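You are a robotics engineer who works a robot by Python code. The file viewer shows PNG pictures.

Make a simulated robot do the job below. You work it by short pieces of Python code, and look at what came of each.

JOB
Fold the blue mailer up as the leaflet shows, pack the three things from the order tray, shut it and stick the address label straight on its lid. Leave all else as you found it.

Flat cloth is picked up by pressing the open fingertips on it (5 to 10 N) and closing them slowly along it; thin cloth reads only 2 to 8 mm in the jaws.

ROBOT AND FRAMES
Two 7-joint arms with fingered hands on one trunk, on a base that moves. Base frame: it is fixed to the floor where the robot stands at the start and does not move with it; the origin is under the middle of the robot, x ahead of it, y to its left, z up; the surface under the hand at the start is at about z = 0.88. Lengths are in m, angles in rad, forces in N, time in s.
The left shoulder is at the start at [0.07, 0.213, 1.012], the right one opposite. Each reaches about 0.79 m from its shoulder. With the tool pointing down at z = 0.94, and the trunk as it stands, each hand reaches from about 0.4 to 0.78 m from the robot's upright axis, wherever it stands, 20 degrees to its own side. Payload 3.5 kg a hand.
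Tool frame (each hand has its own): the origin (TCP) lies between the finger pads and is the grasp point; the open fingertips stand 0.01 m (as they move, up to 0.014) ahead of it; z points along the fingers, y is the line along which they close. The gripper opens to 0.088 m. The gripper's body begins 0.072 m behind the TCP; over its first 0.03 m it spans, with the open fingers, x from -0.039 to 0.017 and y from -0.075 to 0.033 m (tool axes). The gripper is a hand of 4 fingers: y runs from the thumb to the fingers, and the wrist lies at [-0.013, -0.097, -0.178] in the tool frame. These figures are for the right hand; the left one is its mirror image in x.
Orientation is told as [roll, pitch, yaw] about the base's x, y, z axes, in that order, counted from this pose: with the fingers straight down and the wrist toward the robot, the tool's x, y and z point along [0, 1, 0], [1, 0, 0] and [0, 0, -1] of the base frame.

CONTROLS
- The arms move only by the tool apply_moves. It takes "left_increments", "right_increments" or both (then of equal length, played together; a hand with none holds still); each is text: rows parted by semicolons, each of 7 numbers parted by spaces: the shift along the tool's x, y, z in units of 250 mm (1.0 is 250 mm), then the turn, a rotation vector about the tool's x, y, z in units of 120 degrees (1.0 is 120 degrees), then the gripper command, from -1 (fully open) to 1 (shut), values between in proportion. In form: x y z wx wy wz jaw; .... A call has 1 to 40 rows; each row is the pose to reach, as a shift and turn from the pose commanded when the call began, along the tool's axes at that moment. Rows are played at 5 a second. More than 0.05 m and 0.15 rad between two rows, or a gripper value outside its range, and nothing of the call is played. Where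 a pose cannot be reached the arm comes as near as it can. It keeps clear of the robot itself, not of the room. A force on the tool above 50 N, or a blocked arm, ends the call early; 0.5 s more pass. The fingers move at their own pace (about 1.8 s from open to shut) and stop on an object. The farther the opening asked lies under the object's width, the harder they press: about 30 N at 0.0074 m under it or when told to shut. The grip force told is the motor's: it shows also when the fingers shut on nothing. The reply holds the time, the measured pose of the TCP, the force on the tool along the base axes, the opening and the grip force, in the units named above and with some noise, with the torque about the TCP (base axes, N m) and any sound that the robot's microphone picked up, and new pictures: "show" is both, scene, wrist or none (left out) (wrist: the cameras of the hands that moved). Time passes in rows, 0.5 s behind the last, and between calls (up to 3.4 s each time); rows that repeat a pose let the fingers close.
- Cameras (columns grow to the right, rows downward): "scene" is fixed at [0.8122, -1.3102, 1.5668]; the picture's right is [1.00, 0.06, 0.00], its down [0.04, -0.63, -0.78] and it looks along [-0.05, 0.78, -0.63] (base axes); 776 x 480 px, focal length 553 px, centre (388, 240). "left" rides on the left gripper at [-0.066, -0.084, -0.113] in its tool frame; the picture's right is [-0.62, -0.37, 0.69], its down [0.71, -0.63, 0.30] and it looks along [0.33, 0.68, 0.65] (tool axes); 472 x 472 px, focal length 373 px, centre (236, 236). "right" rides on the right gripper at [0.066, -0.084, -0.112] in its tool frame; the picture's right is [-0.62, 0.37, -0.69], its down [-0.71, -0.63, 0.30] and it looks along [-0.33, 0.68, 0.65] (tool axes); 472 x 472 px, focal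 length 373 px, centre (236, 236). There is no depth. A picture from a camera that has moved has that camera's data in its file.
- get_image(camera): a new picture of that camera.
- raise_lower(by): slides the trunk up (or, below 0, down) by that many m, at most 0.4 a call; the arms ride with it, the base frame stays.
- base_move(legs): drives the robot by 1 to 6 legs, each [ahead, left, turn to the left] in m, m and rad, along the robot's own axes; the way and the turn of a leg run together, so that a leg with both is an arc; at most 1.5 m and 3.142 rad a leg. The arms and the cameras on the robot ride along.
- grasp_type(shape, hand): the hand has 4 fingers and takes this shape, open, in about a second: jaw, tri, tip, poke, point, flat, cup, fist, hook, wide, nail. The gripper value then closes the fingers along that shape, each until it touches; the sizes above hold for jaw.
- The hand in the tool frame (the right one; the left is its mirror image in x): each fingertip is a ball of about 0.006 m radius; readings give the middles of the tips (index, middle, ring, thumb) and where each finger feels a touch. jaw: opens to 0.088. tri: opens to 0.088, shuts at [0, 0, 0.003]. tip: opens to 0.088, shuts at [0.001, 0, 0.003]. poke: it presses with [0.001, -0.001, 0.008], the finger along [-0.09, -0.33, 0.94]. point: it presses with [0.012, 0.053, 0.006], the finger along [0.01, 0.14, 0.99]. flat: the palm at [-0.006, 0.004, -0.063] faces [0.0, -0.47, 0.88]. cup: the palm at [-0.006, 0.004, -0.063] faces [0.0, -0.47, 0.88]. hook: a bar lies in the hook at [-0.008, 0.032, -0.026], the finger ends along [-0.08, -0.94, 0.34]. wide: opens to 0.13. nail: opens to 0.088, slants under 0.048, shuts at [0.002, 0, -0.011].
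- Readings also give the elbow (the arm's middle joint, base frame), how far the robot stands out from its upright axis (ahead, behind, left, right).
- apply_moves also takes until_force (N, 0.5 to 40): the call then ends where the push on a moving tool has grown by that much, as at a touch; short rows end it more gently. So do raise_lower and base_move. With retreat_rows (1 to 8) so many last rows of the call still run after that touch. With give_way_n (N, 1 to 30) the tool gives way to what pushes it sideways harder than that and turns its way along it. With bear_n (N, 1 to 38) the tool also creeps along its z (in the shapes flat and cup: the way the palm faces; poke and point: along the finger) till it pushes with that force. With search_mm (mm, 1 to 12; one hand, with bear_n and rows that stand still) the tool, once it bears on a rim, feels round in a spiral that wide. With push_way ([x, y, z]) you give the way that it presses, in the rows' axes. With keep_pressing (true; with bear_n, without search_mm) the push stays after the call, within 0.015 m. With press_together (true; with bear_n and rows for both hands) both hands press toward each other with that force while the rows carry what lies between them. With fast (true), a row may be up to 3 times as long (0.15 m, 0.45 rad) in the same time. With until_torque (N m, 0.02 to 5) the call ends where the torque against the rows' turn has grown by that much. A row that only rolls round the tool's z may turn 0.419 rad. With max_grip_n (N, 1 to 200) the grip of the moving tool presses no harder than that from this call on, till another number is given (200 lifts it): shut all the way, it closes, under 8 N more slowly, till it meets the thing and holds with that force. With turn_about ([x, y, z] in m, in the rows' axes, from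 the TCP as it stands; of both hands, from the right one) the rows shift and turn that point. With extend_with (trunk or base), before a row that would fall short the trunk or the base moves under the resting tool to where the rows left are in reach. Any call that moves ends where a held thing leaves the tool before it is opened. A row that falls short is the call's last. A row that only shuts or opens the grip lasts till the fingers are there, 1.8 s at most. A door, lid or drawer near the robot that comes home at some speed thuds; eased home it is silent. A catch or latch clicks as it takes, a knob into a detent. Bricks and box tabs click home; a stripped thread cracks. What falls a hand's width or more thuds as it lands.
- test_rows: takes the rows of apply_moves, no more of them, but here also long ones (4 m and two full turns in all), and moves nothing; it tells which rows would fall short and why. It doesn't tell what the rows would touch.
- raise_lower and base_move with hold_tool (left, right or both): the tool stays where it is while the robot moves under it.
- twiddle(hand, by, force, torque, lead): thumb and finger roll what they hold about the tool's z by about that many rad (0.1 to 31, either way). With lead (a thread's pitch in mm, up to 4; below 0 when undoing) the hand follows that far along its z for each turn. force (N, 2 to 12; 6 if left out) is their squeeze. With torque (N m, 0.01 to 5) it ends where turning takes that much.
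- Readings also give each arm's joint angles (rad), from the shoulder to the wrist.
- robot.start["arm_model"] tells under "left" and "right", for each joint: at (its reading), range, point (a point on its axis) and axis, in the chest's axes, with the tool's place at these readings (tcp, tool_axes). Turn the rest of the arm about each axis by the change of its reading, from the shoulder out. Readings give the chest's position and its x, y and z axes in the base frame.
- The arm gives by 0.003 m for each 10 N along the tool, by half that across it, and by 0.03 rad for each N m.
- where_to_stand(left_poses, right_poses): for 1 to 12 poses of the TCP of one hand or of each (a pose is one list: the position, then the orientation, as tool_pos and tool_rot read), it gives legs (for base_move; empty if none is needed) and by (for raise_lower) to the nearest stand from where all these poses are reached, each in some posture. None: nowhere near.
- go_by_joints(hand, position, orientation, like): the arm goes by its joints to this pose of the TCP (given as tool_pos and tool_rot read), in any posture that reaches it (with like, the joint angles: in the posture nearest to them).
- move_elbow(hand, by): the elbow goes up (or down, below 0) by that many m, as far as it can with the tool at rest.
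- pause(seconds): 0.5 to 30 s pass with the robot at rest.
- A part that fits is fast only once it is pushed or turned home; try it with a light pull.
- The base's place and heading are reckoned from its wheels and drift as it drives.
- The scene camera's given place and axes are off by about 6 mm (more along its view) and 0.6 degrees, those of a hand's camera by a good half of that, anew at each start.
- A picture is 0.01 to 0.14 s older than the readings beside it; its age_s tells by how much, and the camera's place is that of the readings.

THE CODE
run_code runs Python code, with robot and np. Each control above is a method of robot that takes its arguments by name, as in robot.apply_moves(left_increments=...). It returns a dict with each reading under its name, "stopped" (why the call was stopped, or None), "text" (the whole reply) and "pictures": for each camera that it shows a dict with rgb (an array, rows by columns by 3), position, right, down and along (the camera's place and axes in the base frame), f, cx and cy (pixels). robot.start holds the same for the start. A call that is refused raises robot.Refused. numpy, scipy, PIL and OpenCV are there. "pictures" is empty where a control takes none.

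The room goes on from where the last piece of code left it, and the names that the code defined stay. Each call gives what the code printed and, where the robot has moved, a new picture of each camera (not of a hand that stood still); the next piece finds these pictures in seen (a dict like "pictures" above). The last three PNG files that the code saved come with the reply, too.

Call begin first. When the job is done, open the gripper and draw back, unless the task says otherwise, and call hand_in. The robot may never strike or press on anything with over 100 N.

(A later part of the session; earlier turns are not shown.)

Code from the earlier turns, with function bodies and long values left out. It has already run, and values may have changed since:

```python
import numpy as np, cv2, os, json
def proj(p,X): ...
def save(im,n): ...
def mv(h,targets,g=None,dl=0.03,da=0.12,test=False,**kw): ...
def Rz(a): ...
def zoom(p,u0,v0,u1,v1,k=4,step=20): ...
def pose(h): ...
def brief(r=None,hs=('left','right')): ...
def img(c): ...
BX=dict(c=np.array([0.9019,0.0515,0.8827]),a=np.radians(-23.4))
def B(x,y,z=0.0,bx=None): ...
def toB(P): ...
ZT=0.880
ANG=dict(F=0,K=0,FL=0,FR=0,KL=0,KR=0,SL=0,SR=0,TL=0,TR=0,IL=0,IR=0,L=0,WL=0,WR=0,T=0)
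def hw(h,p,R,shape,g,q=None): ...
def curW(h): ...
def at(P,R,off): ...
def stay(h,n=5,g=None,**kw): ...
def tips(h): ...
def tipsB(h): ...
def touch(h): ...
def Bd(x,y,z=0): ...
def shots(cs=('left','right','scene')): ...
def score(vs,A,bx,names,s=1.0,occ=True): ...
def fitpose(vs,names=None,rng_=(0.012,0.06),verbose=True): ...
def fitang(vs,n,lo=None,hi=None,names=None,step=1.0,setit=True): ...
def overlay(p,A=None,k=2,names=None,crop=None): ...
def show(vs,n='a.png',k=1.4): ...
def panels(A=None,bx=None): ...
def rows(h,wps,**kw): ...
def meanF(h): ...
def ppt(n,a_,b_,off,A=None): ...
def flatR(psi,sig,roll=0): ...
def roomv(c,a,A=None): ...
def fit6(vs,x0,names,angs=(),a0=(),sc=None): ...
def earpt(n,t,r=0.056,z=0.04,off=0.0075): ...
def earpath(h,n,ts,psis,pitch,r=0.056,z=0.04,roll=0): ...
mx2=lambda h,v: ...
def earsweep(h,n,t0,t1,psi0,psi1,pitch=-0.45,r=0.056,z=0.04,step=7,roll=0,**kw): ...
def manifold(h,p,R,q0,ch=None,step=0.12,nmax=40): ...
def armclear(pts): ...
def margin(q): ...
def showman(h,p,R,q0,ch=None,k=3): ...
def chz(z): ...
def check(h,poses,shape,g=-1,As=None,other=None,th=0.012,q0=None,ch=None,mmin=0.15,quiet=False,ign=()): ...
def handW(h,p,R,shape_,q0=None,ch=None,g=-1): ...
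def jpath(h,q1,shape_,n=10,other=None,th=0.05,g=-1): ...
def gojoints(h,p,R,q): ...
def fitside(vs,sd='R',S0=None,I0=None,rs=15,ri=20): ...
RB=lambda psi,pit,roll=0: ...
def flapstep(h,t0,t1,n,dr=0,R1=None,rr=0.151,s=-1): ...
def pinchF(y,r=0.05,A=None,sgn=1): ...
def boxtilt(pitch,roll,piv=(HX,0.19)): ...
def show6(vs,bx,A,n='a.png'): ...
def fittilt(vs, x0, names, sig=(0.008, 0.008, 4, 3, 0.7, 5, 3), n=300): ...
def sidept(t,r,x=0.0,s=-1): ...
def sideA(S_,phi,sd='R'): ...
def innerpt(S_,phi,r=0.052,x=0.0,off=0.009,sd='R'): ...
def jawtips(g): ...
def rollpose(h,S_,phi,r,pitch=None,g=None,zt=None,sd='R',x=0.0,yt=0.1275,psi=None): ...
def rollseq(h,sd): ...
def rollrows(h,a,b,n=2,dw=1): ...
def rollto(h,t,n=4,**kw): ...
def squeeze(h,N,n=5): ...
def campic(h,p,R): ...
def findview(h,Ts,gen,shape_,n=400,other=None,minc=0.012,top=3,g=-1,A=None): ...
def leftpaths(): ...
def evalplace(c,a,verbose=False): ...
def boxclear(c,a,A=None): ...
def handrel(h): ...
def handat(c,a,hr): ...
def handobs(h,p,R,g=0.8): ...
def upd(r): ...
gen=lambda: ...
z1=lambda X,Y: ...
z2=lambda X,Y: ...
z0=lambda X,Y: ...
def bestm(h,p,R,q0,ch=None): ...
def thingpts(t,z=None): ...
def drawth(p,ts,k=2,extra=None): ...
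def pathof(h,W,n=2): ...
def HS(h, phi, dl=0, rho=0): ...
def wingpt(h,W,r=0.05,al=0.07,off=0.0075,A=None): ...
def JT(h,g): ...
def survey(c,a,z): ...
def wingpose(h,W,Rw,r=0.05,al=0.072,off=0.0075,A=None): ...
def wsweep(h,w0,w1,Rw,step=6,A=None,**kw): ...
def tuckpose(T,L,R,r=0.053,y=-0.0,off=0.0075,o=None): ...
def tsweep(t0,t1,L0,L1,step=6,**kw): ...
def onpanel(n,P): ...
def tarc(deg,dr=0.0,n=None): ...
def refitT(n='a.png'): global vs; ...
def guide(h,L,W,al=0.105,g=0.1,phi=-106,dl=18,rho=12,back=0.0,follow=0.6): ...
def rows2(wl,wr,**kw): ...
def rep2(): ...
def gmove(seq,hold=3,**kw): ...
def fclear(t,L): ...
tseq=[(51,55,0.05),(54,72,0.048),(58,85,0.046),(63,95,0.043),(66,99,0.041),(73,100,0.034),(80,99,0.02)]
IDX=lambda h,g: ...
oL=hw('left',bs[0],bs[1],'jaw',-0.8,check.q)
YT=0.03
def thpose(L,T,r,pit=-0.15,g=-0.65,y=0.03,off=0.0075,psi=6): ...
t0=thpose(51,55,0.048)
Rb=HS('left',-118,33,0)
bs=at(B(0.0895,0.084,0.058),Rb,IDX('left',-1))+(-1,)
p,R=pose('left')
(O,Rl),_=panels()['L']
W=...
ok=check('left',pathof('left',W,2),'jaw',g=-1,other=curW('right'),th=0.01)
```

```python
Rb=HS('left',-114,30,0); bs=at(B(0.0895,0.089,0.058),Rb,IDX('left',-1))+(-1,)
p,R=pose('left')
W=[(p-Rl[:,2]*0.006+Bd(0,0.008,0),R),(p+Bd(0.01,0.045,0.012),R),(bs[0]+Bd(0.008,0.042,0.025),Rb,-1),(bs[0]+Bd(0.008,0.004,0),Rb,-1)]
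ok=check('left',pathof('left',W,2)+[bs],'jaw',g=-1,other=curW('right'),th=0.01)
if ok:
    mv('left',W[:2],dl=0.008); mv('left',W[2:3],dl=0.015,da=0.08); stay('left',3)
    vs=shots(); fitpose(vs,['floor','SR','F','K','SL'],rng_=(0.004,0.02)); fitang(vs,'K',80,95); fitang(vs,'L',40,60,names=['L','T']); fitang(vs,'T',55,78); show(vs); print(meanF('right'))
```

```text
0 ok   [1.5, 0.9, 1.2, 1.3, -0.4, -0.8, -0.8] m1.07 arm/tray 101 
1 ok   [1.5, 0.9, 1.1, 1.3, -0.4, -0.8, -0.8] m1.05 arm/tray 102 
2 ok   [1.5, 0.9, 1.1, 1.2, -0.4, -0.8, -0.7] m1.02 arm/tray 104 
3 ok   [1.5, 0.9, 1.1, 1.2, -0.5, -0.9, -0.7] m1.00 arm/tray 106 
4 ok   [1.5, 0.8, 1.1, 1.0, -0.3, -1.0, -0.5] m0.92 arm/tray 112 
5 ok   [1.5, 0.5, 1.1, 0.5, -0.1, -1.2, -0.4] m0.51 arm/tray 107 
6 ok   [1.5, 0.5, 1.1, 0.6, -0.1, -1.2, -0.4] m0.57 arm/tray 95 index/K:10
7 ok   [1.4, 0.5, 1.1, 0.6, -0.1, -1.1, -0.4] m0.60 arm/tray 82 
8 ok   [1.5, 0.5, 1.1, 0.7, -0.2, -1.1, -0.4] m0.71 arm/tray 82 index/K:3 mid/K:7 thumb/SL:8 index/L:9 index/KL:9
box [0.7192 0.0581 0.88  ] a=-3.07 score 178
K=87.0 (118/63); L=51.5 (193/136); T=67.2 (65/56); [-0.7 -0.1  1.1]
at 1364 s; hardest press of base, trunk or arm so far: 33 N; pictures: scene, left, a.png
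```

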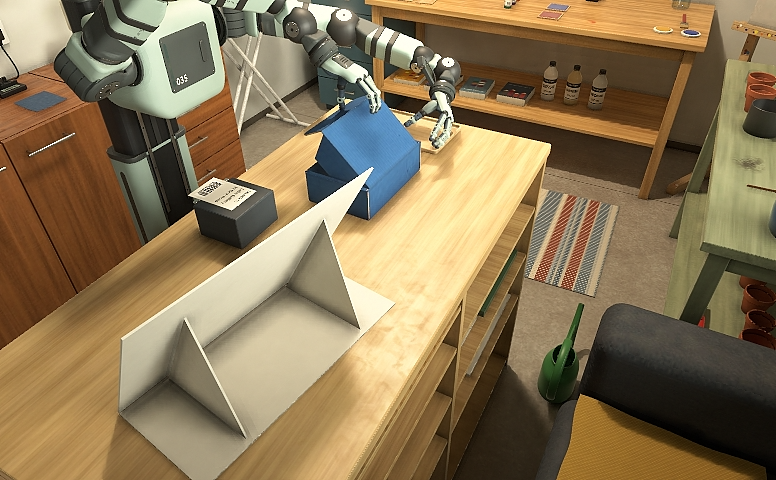

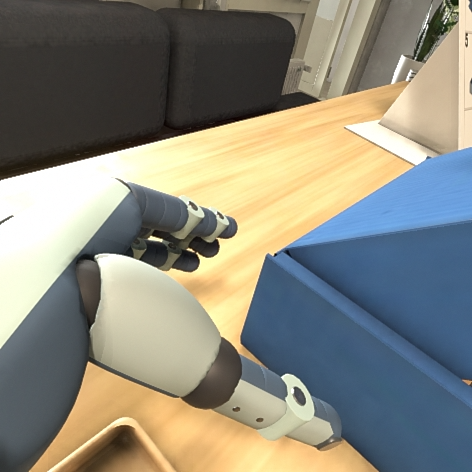

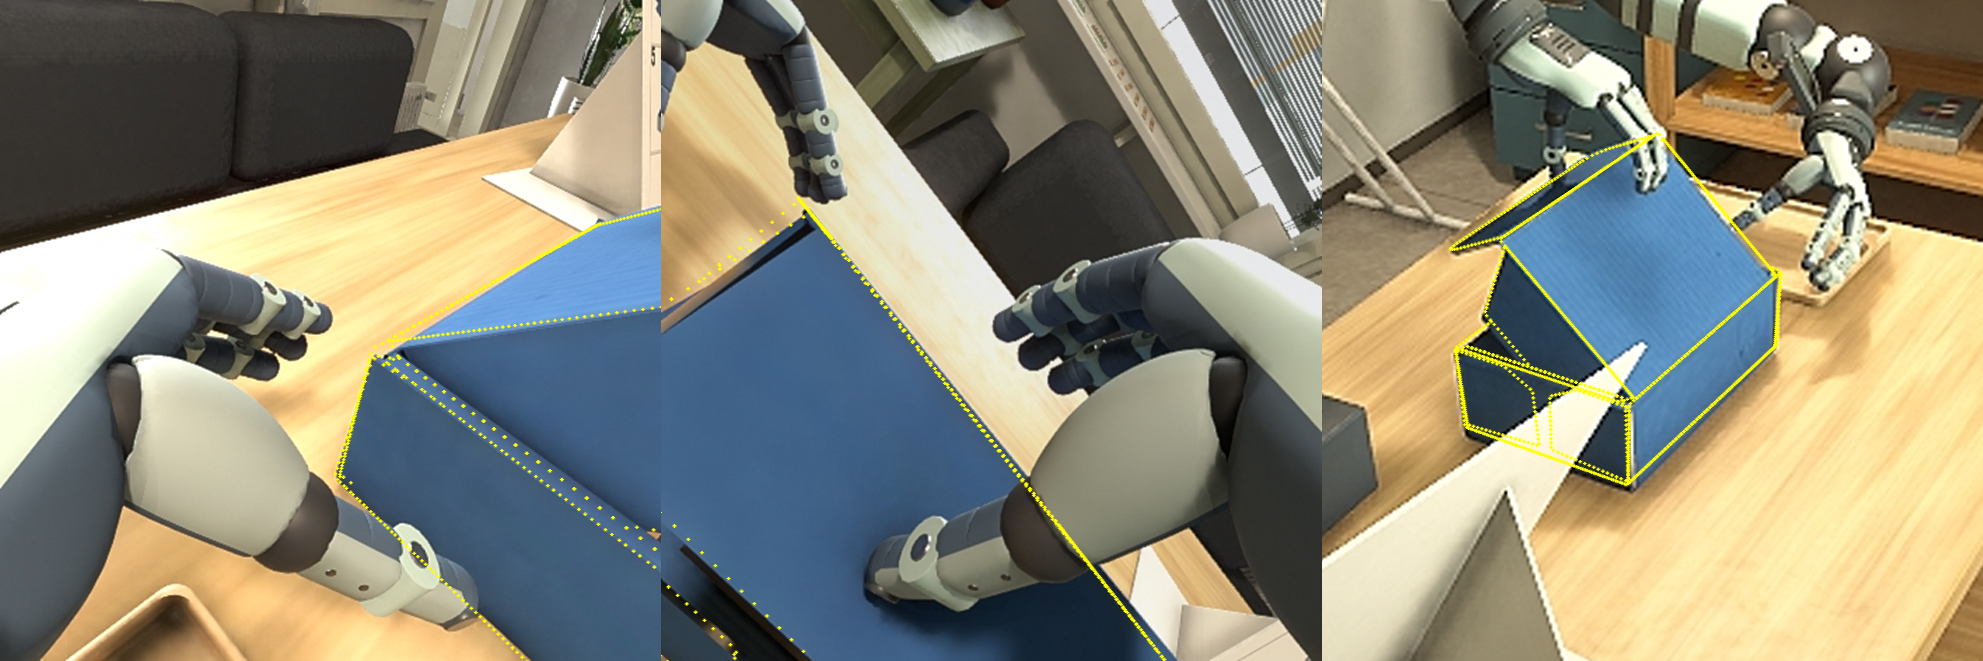

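```python
BX['c']=np.array([0.7212,0.055,ZT]); BX['a']=np.radians(-2.2); ANG.update(K=85.5,L=53,T=68)
mv('left',[W[3]],dl=0.008); mv('left',[(bs[0]+Bd(-0.0015,0,0),Rb)],dl=0.002); stay('left',3); print(meanF('left'),touch('left'),tipsB('left')[0])
def tgo(seq,n=5,hold=3):
    a=tgo.last; w=[]
    for b in seq:
        w+=[thpose(*(np.array(a)+(np.array(b)-np.array(a))*i/n)) for i in range(1,n+1)]; a=b
    r=rows('right',w+[w[-1]]*hold); tgo.last=a
    print('stop',r['stopped'],'R',meanF('right'),'gap %.4f gf %.1f'%(r['right_finger_gap'],r['right_gripper_force']),touch('right'),tipsB('right')[[1,3]].tolist(),'L',meanF('left'),touch('left'))
tgo.last=(51.5,65,0.048)
tgo([(54,72,0.048),(58,84,0.046)])
def fitLT(n='a.png',dL=8,dT=12):
    global vs
    vs=shots(); best=(-1,)
    for L in np.arange(ANG['L']-dL,ANG['L']+dL+.1,1.0):
        for T in np.arange(ANG['T']-dT,ANG['T']+dT+.1,2.0):
            s=score(vs,{'L':L,'T':T},BX,['L','T'],1.5)
            if s>best[0]: best=(s,L,T)
    ANG['L'],ANG['T']=best[1:]; fitang(vs,'L',ANG['L']-1.5,ANG['L']+1.5,names=['L','T']); fitang(vs,'T',ANG['T']-3,ANG['T']+3); show(vs,n)
    print('tuck tip',np.round(toB(ppt('T',0.067,0,0)),4),'thumb on T',onpanel('T',tips('right')[3]),'fing on L',onpanel('L',tips('right')[1]))
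ANG.update(L=59,T=86); fitLT()
```

```text
[0.4 0.2 0.2] None [0.0858 0.088  0.0573]
stop None R [-1.7 -0.4  2.4] gap 0.0733 gf 0.1 right_touch: [-, -, -, [0.0001, -0.0386, 0.0073]] [[0.0079, 0.0289, 0.147], [-0.0756, 0.0289, 0.1345]] L [0.8 0.3 0.3] None
L=60.0 (193/186); T=74.2 (71/66); tuck tip [-0.0937 -0.      0.1181] thumb on T [ 0.0426  0.0289 -0.0011] fing on L [ 0.1018  0.0289 -0.017 ]
at 1372 s; hardest press of base, trunk or arm so far: 33 N; pictures: scene, right, left, a.png
```

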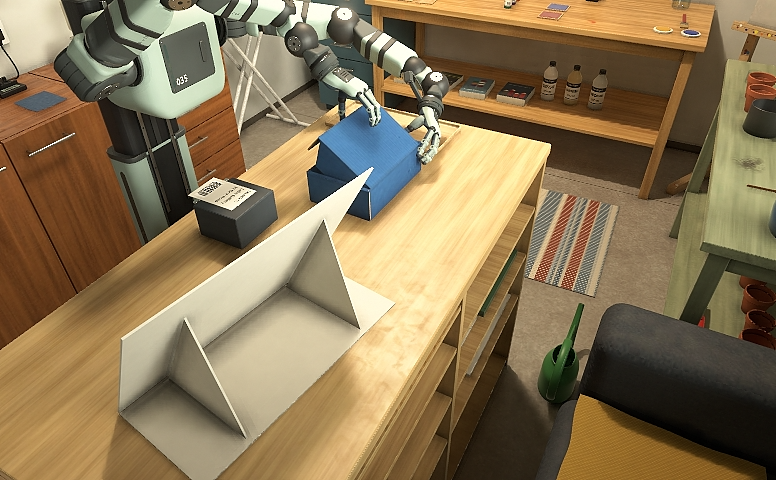

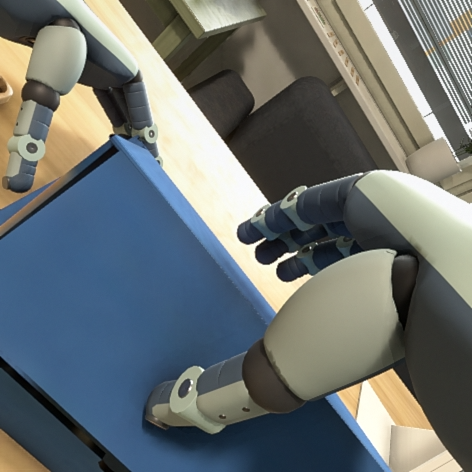

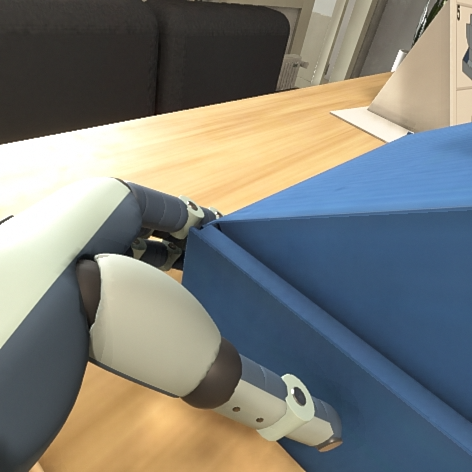

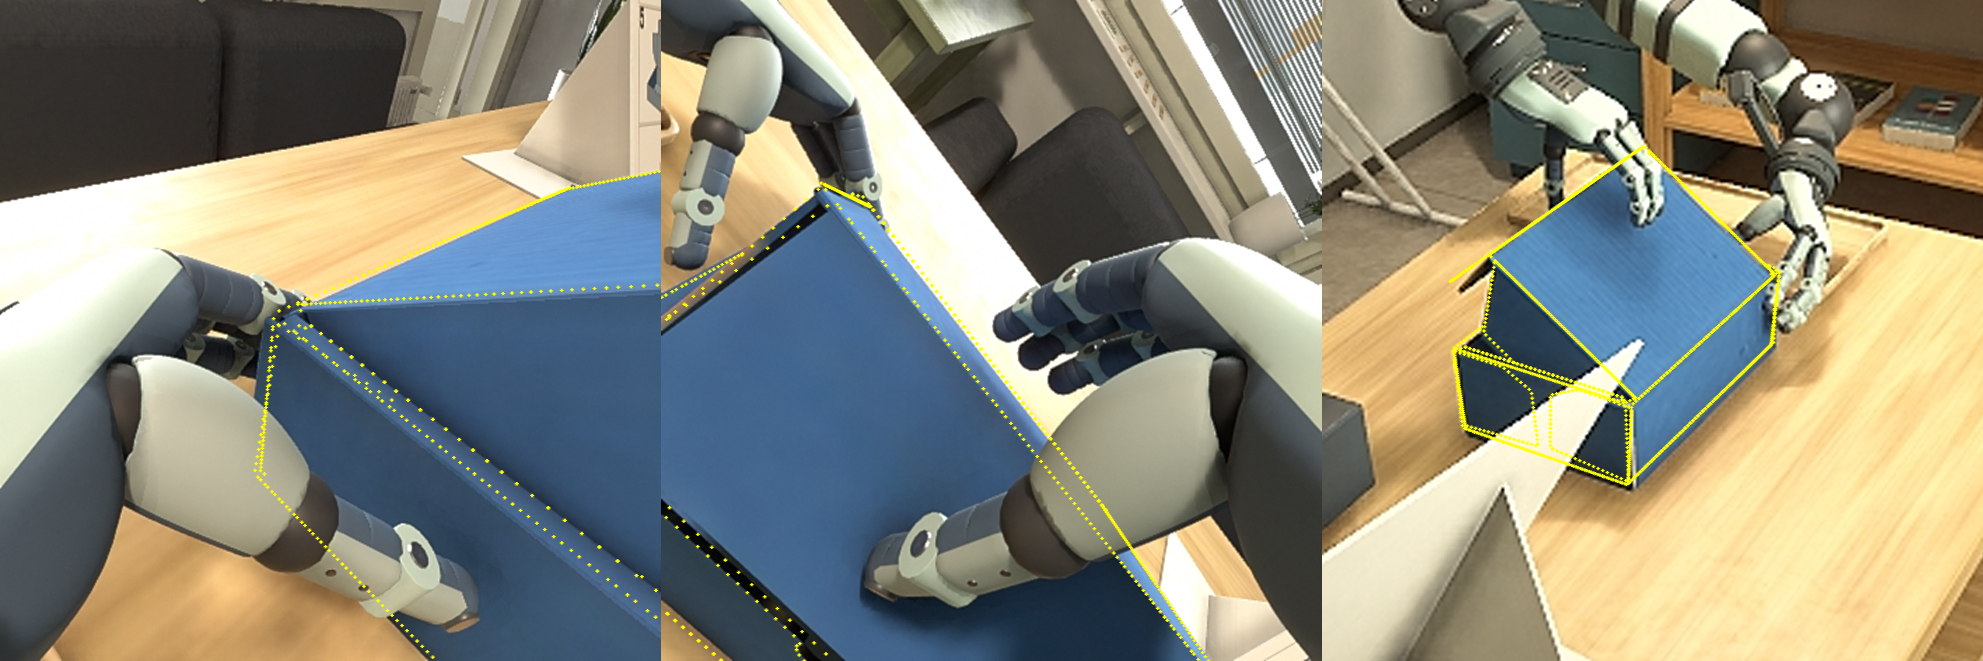

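```python
def sidez(As,n='a.png',p=None):
    p=p or img('scene'); c=proj(p,B(-0.03,-0.1,0.09)).astype(int); ims=[zoom(p,c[0]-35,c[1]-50,c[0]+45,c[1]+35,k=8,step=0)]
    for A in As: ims.append(overlay(p,A,k=8,names=['L','T','F','SR'],crop=(c[0]-35,c[1]-50,c[0]+45,c[1]+35)))
    save(np.hstack(ims),n)
sidez([{'L':60,'T':84},{'L':59,'T':88}],p=vs[2]); save(overlay(vs[1],{'L':60,'T':85},k=2),'b.png')
```

```text
at 1372 s; hardest press of base, trunk or arm so far: 33 N; pictures: a.png, b.png
```

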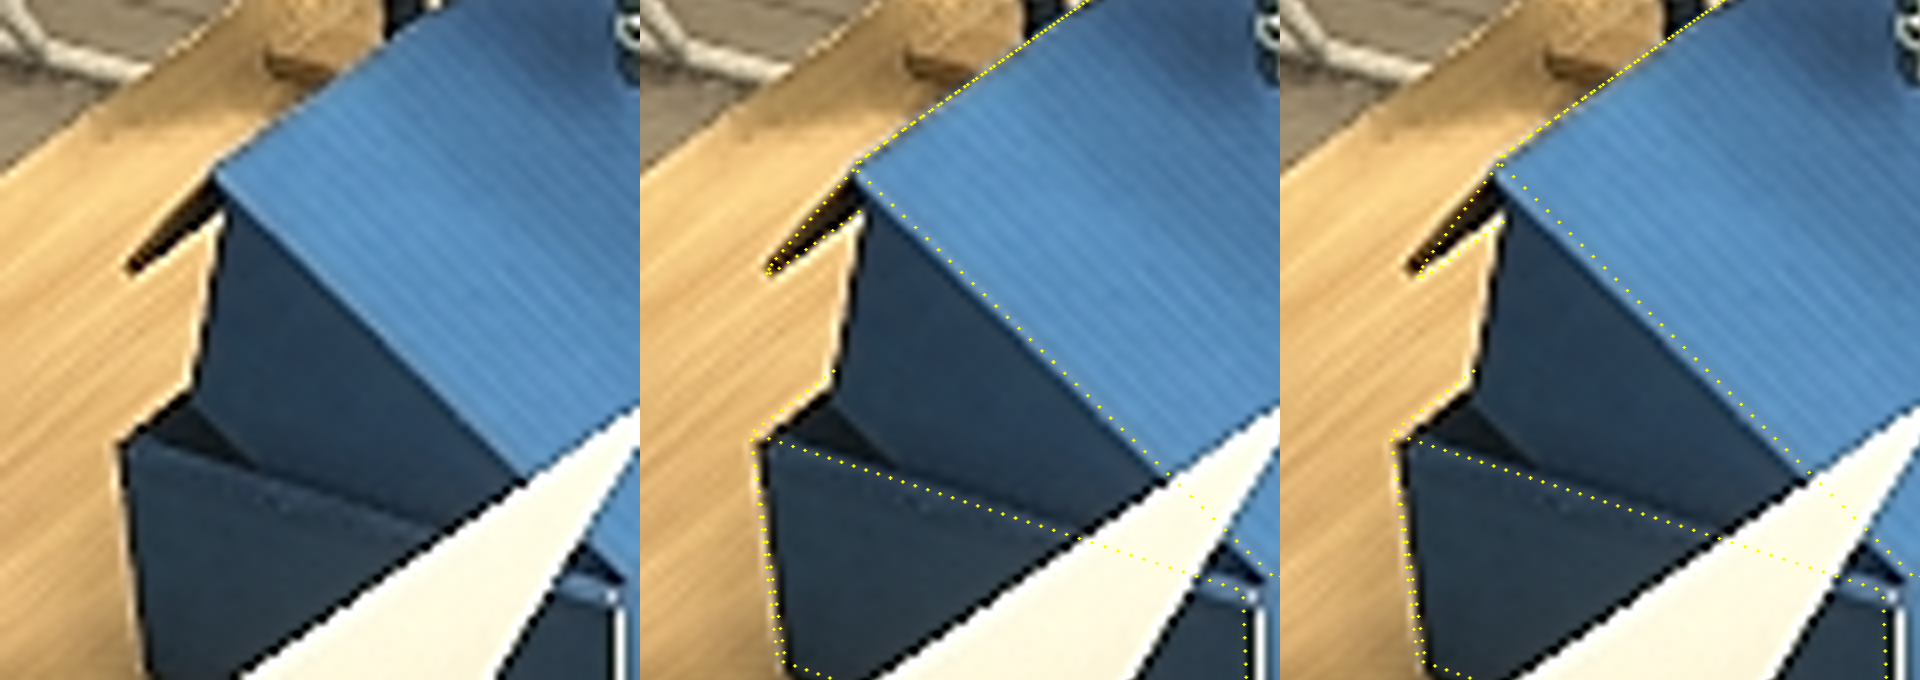

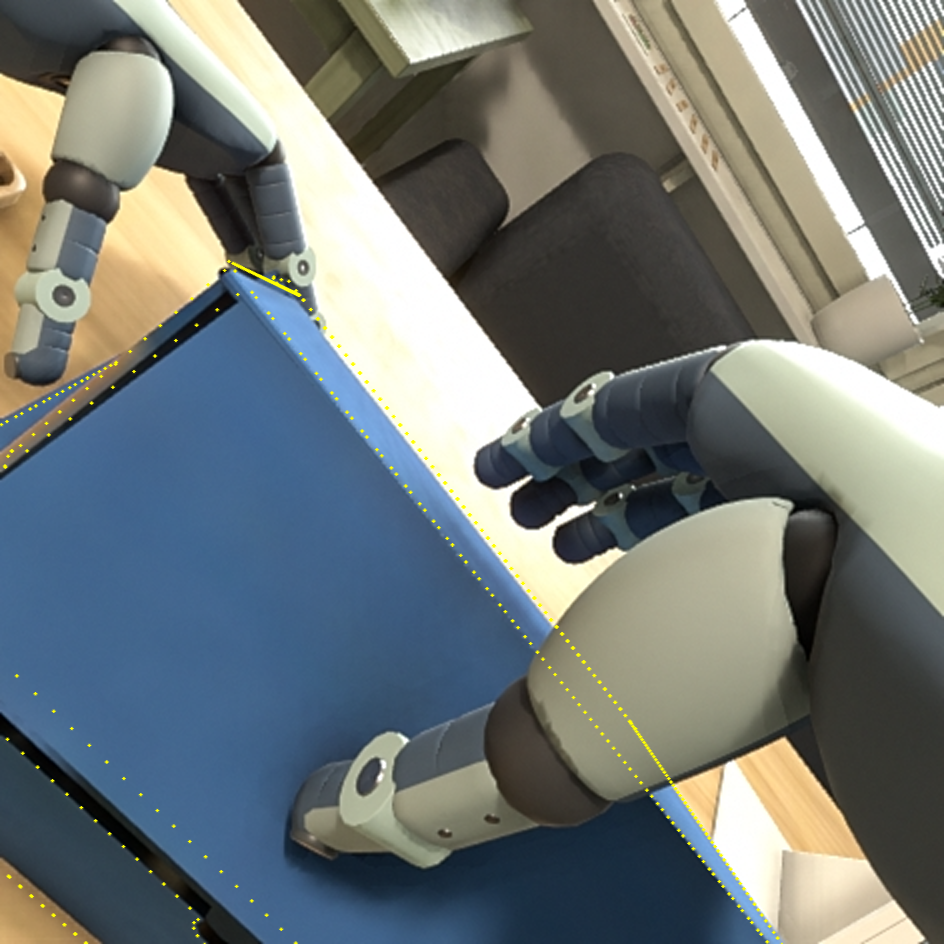

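```python
tgo([(62,97,0.044)],n=7)
ANG.update(L=63,T=96); vs=shots(); fitang(vs,'L',56,70,names=['L']); sidez([{}],p=vs[2]); save(np.hstack([overlay(vs[1],k=1.8),overlay(vs[0],k=1.8)]),'b.png')
print('tuck tip',np.round(toB(ppt('T',0.067,0,0)),4),'thumb on T',onpanel('T',tips('right')[3]),'fing on L',onpanel('L',tips('right')[1]))
```

```text
stop None R [-3.1  0.1  2. ] gap 0.0743 gf 0.1 right_touch: [-, -, -, [-0.0023, -0.0391, 0.0055]] [[0.0128, 0.0286, 0.1301], [-0.0707, 0.0283, 0.1169]] L [ 1.6 -0.1  0.1] left_touch: [[-0.0062, 0.0464, 0.003], -, -, -]
L=66.0 (119/104); tuck tip [-0.0761 -0.      0.0855] thumb on T [ 0.0359  0.0283 -0.007 ] fing on L [ 0.0871  0.0286 -0.015 ]
at 1377 s; hardest press of base, trunk or arm so far: 33 N; pictures: scene, right, a.png, b.png
```

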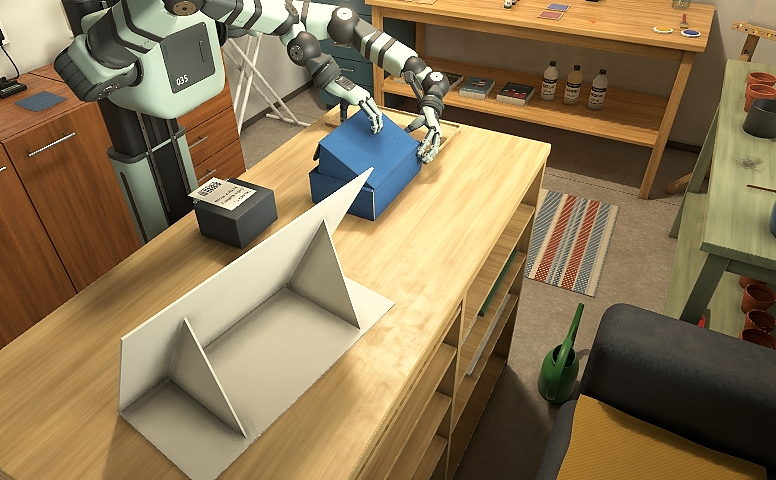

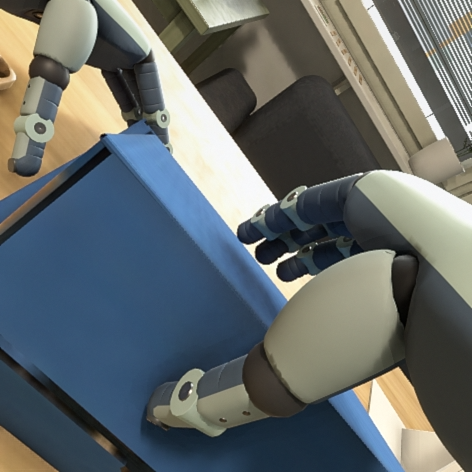

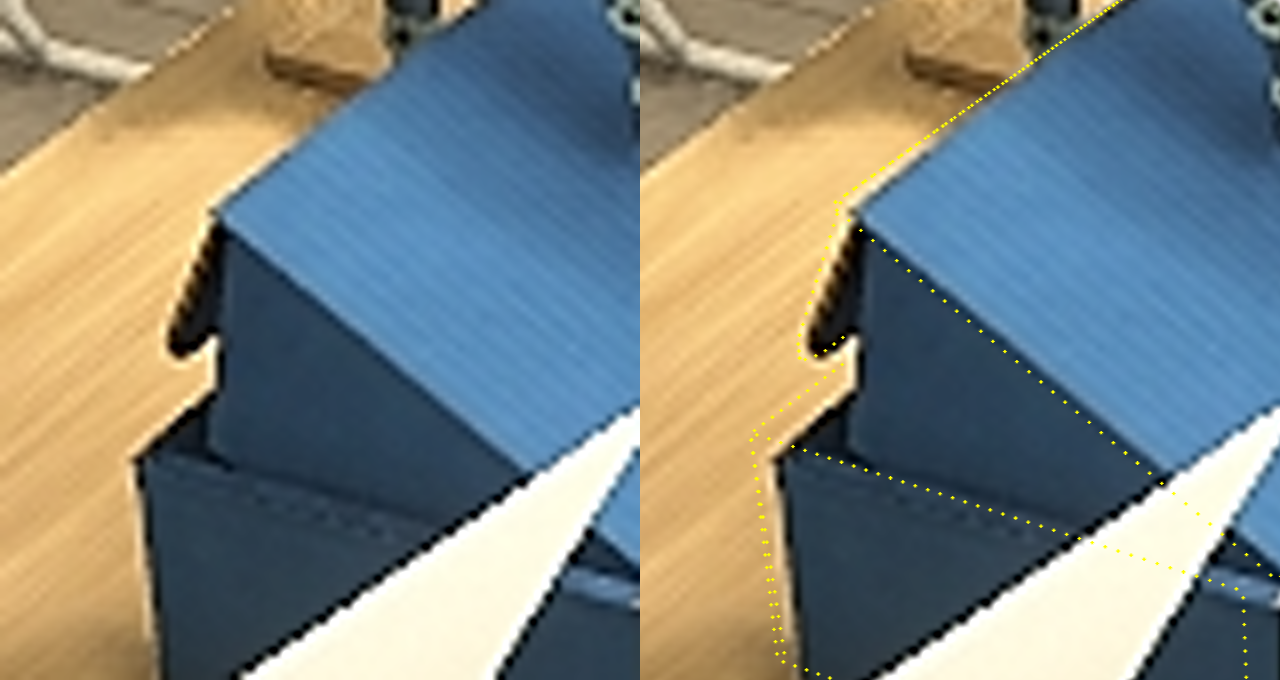

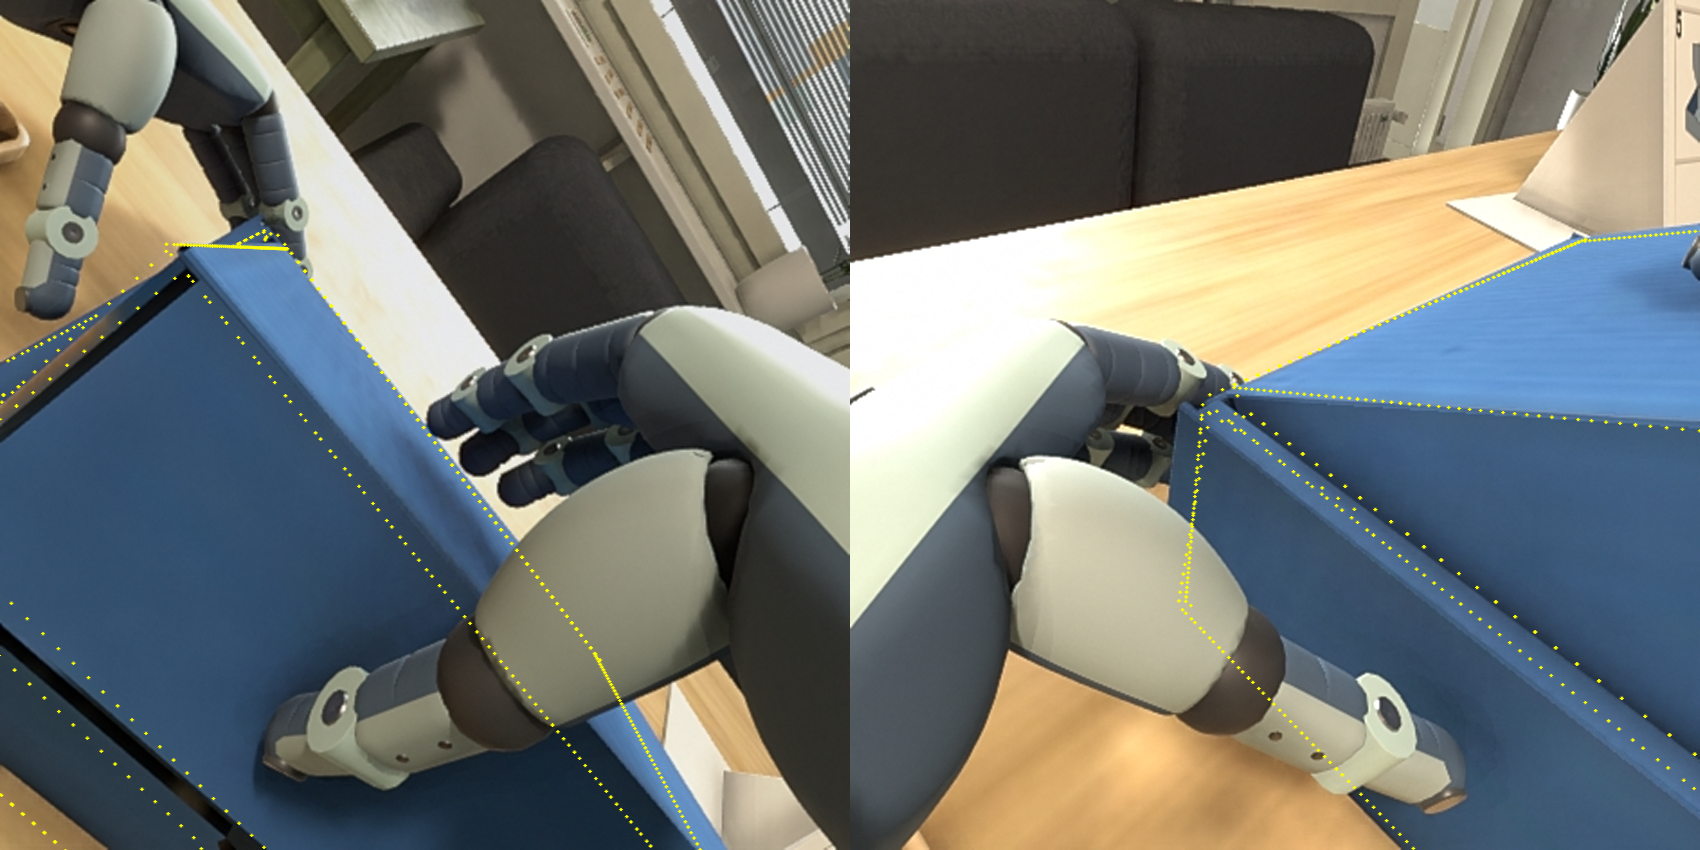

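```python
from scipy.optimize import minimize
def jointfit(x0=None,names=['floor','SR','F','K','SL','L','T'],sig=(0.003,0.002,1.5,2,3),n=40):
    x0=np.array([BX['c'][0],BX['c'][1],np.degrees(BX['a']),ANG['L'],ANG['T']] if x0 is None else x0); sig=np.array(sig); rng=np.random.default_rng(0)
    def f(z,s):
        x=x0+z*sig; return -score(vs,{'L':x[3],'T':x[4]},dict(c=np.array([x[0],x[1],ZT]),a=np.radians(x[2])),names,s)+2*(z**2).sum()
    Z=[np.zeros(5)]+[rng.normal(size=5) for _ in range(n*4)]; Z.sort(key=lambda z:f(z,2.5))
    res=[minimize(f,z,args=(1.5,),method='Nelder-Mead',options=dict(maxfev=150,initial_simplex=np.vstack([z,z+0.5*np.eye(5)]))) for z in Z[:4]]
    res.sort(key=lambda r:r.fun)
    for r in res: print(np.round(x0+r.x*sig,4),'%.0f'%-r.fun)
    x=x0+res[0].x*sig; BX['c']=np.array([x[0],x[1],ZT]); BX['a']=np.radians(x[2]); ANG['L'],ANG['T']=x[3],x[4]
    print('tuck tip',np.round(toB(ppt('T',0.067,0,0)),4),'thumb on T',onpanel('T',tips('right')[3]),'fing on L',onpanel('L',tips('right')[1]))
jointfit([0.7262,0.0535,-0.5,66,93]); sidez([{}],p=vs[2]); save(np.hstack([overlay(vs[1],k=1.8),overlay(vs[0],k=1.8)]),'b.png')
```

```text
[7.23600e-01 5.44000e-02 1.63900e-01 6.44725e+01 9.00125e+01] 381
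[7.22900e-01 5.17000e-02 2.49300e-01 6.42964e+01 9.11314e+01] 373
[ 7.23000e-01  5.62000e-02 -1.44200e-01  6.43798e+01  9.51796e+01] 370
[7.23300e-01 5.45000e-02 1.83600e-01 6.44781e+01 9.50933e+01] 370
tuck tip [-0.082   0.      0.0929] thumb on T [ 0.0412  0.0319 -0.0032] fing on L [ 0.0886  0.0287 -0.012 ]
at 1377 s; hardest press of base, trunk or arm so far: 33 N; pictures: a.png, b.png
```

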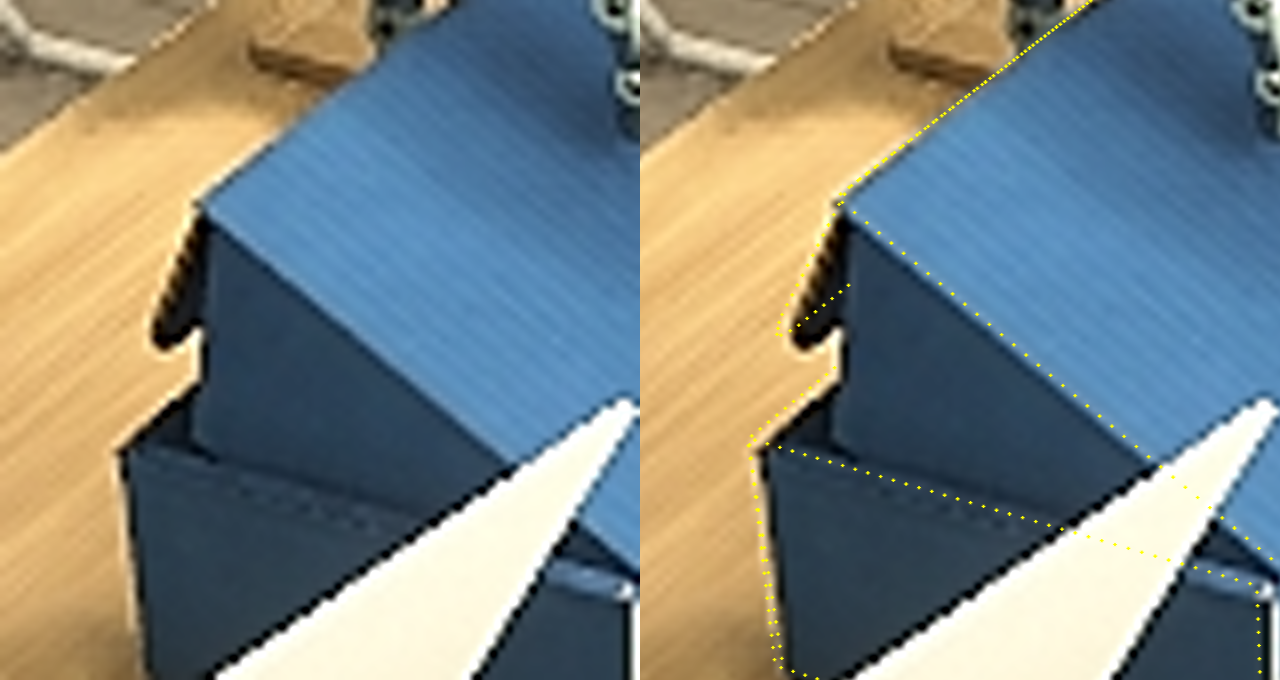

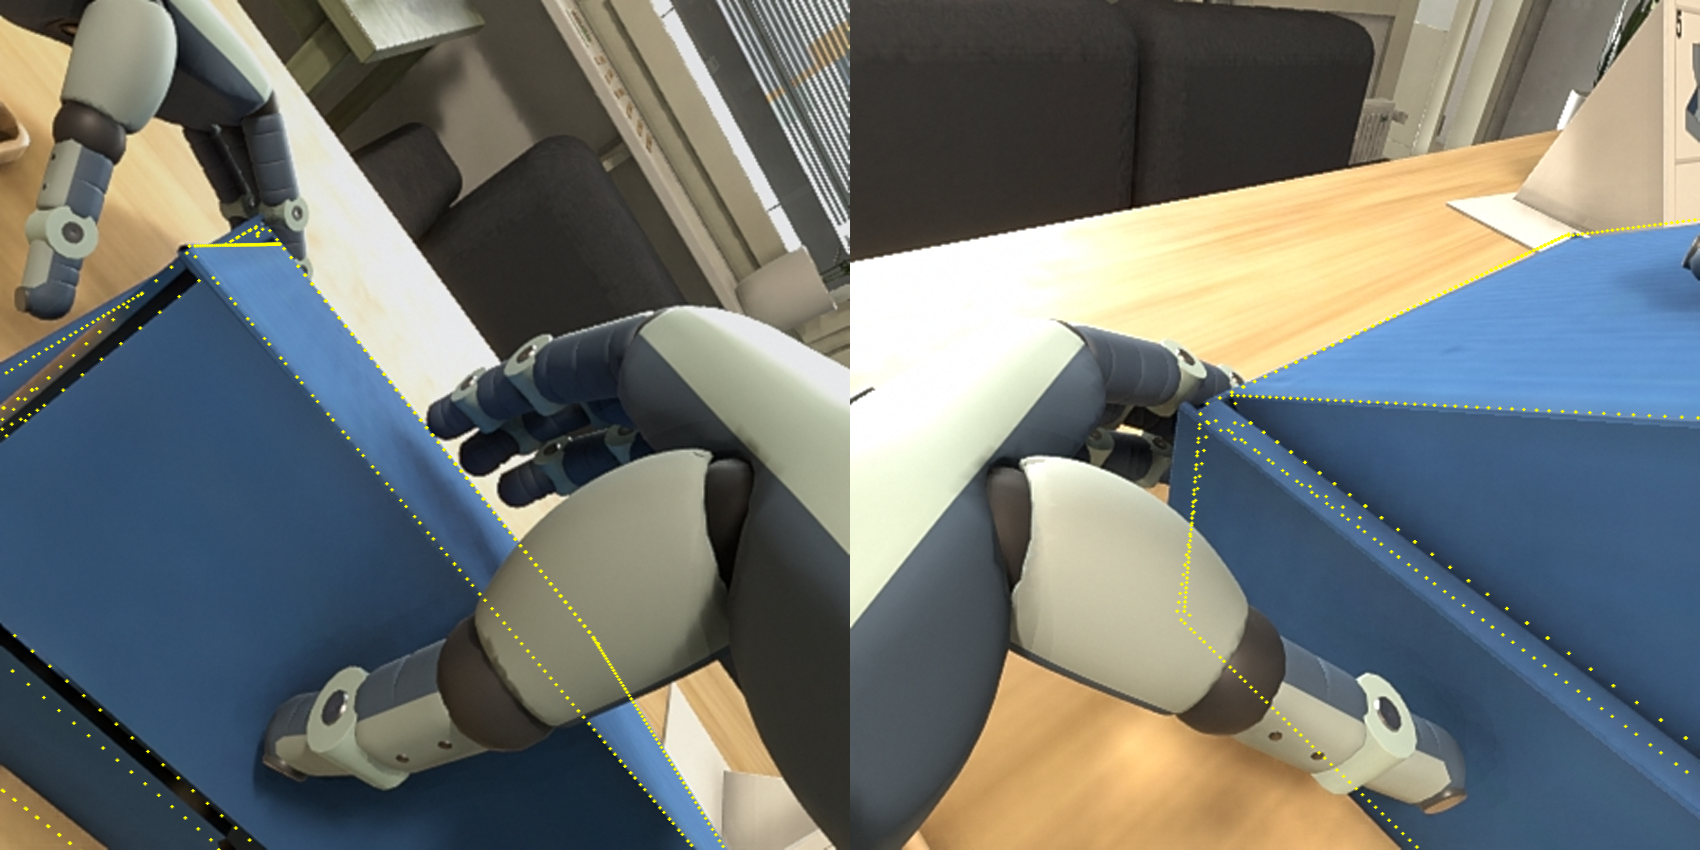

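```python
BX['c']=np.array([0.7252,0.0545,ZT]); BX['a']=np.radians(0.2); ANG.update(L=65,T=93.5,F=88.5)
def trel(L1,T1,dr=0.0,n=6,hold=3,**kw):
    r0,y0,o0=onpanel('T',tips('right')[3]); p,R=pose('right'); P0=ppt('T',r0,y0,o0); w=[]
    for i in range(1,n+1):
        s=i/n; w.append((p+ppt('T',r0+dr*s,y0,o0,{'L':ANG['L']+(L1-ANG['L'])*s,'T':ANG['T']+(T1-ANG['T'])*s})-P0,R))
    print('r0',r0,o0,'move',np.round(Rz(-BX['a'])@(w[-1][0]-p),4))
    r=rows('right',w+[w[-1]]*hold,**kw); ANG.update(L=L1,T=T1)
    print('stop',r['stopped'],'R',meanF('right'),'gap %.4f gf %.1f'%(r['right_finger_gap'],r['right_gripper_force']),touch('right'),tipsB('right')[[1,3]].tolist(),'L',meanF('left'),touch('left'))
def look2():
    global vs
    vs=shots(); sidez([{}],p=vs[2]); save(np.hstack([cv2.resize(vs[1]['rgb'],None,fx=1.8,fy=1.8,interpolation=cv2.INTER_CUBIC),overlay(vs[1],k=1.8)]),'b.png')
trel(67,100); look2()
```

```text
r0 0.0401 -0.0074 move [ 0.0026  0.     -0.0079]
stop None R [-3.  -1.7  2.4] gap 0.0725 gf 0.0 right_touch: [-, -, -, [-0.0007, -0.0389, 0.0038]] [[0.0131, 0.0279, 0.124], [-0.071, 0.0311, 0.112]] L [4.7 0.4 0.4] left_touch: [[-0.0056, 0.0392, 0.0049], -, -, -]
at 1383 s; hardest press of base, trunk or arm so far: 33 N; pictures: scene, right, a.png, b.png
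```

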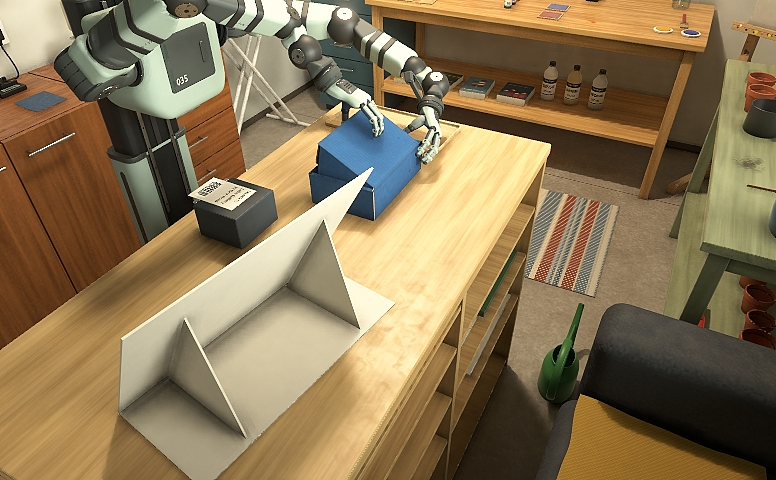

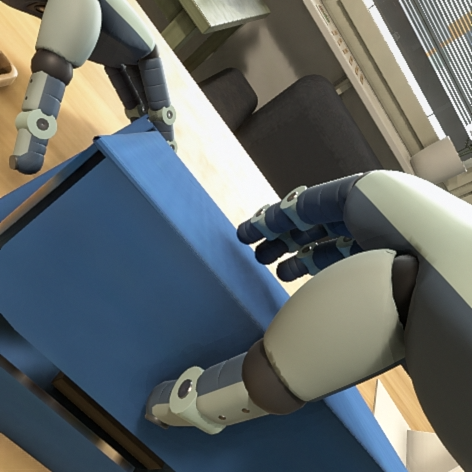

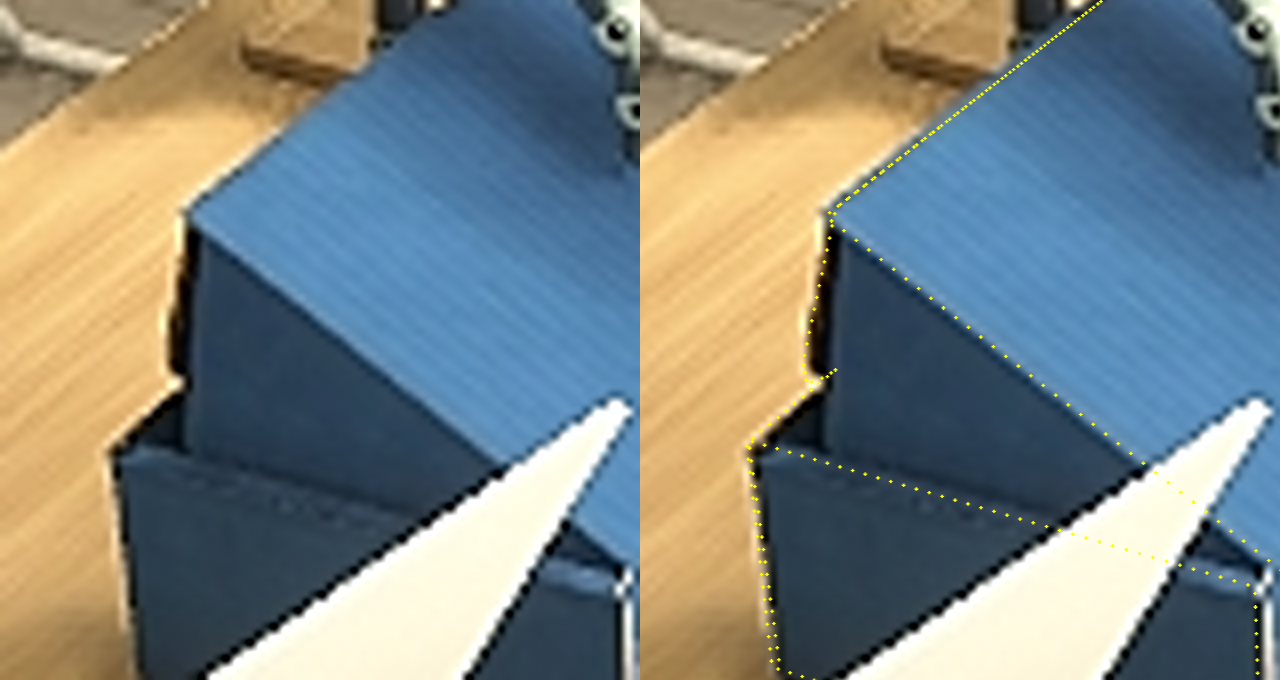

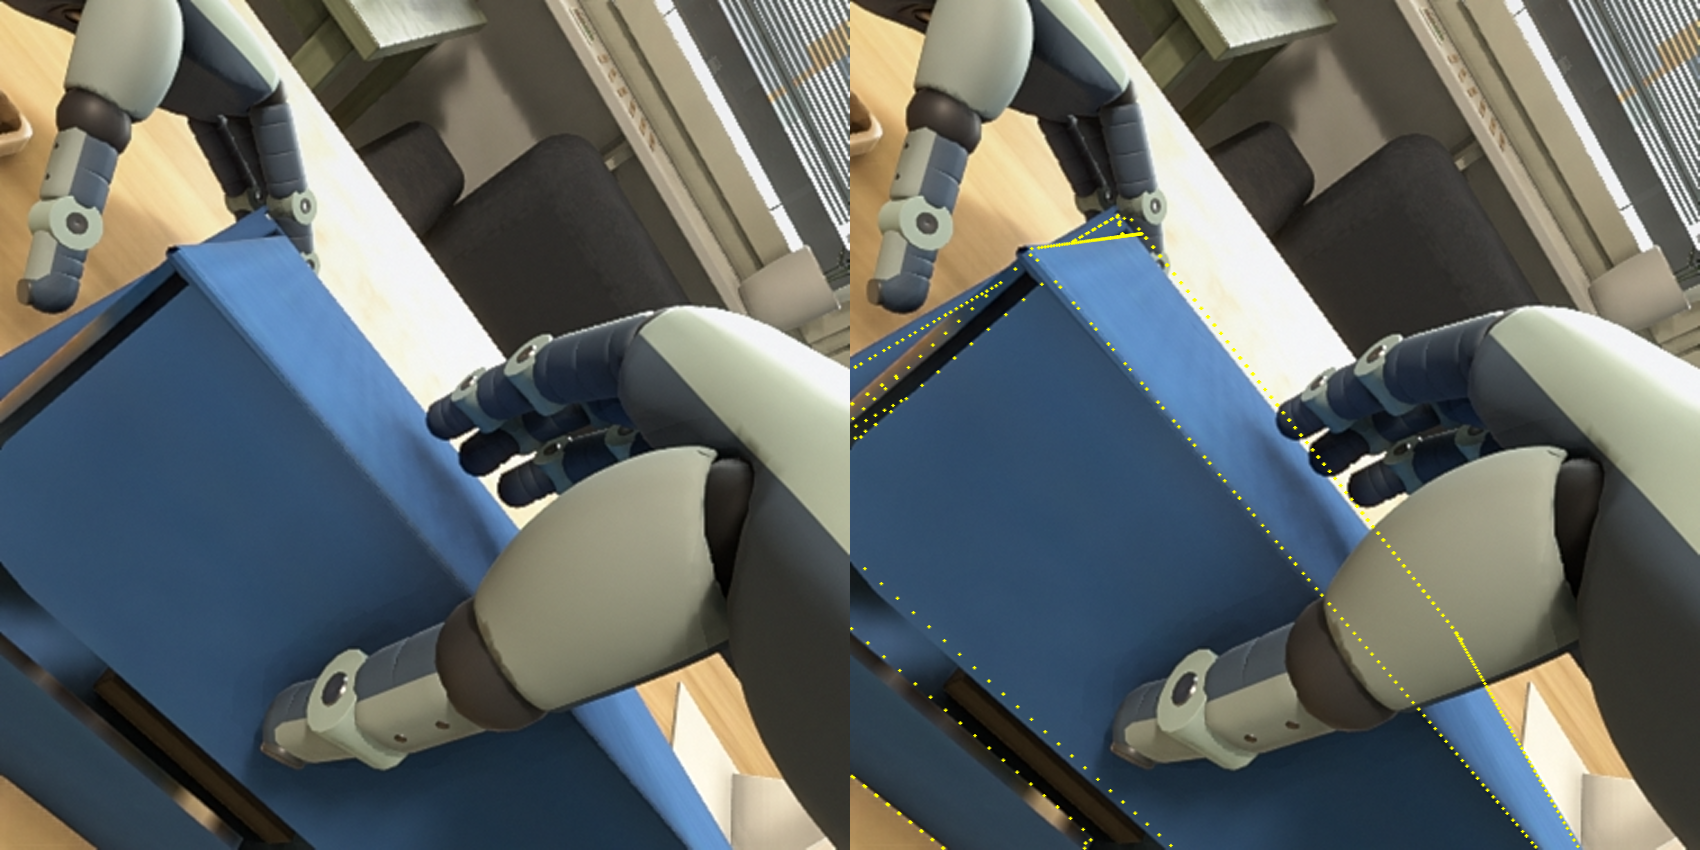

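```python
trel(76,98,dr=-0.003,n=8); look2(); print(onpanel('L',tips('right')[1]))
```

```text
r0 0.0373 -0.0085 move [-0.0045 -0.     -0.021 ]
stop None R [-2.8 -1.5  5.8] gap 0.0716 gf 0.1 right_touch: [[0.0047, 0.0397, 0.0066], [-0.0067, 0.0445, 0.0085], -, [0.0015, -0.0391, 0.0036]] [[0.0109, 0.0296, 0.1048], [-0.0758, 0.0344, 0.0912]] L [4.4 1.3 0.6] left_touch: [[-0.0058, 0.0385, 0.0048], -, -, -]
[ 0.077   0.0296 -0.0053]
at 1390 s; hardest press of base, trunk or arm so far: 33 N; pictures: scene, right, a.png, b.png
```

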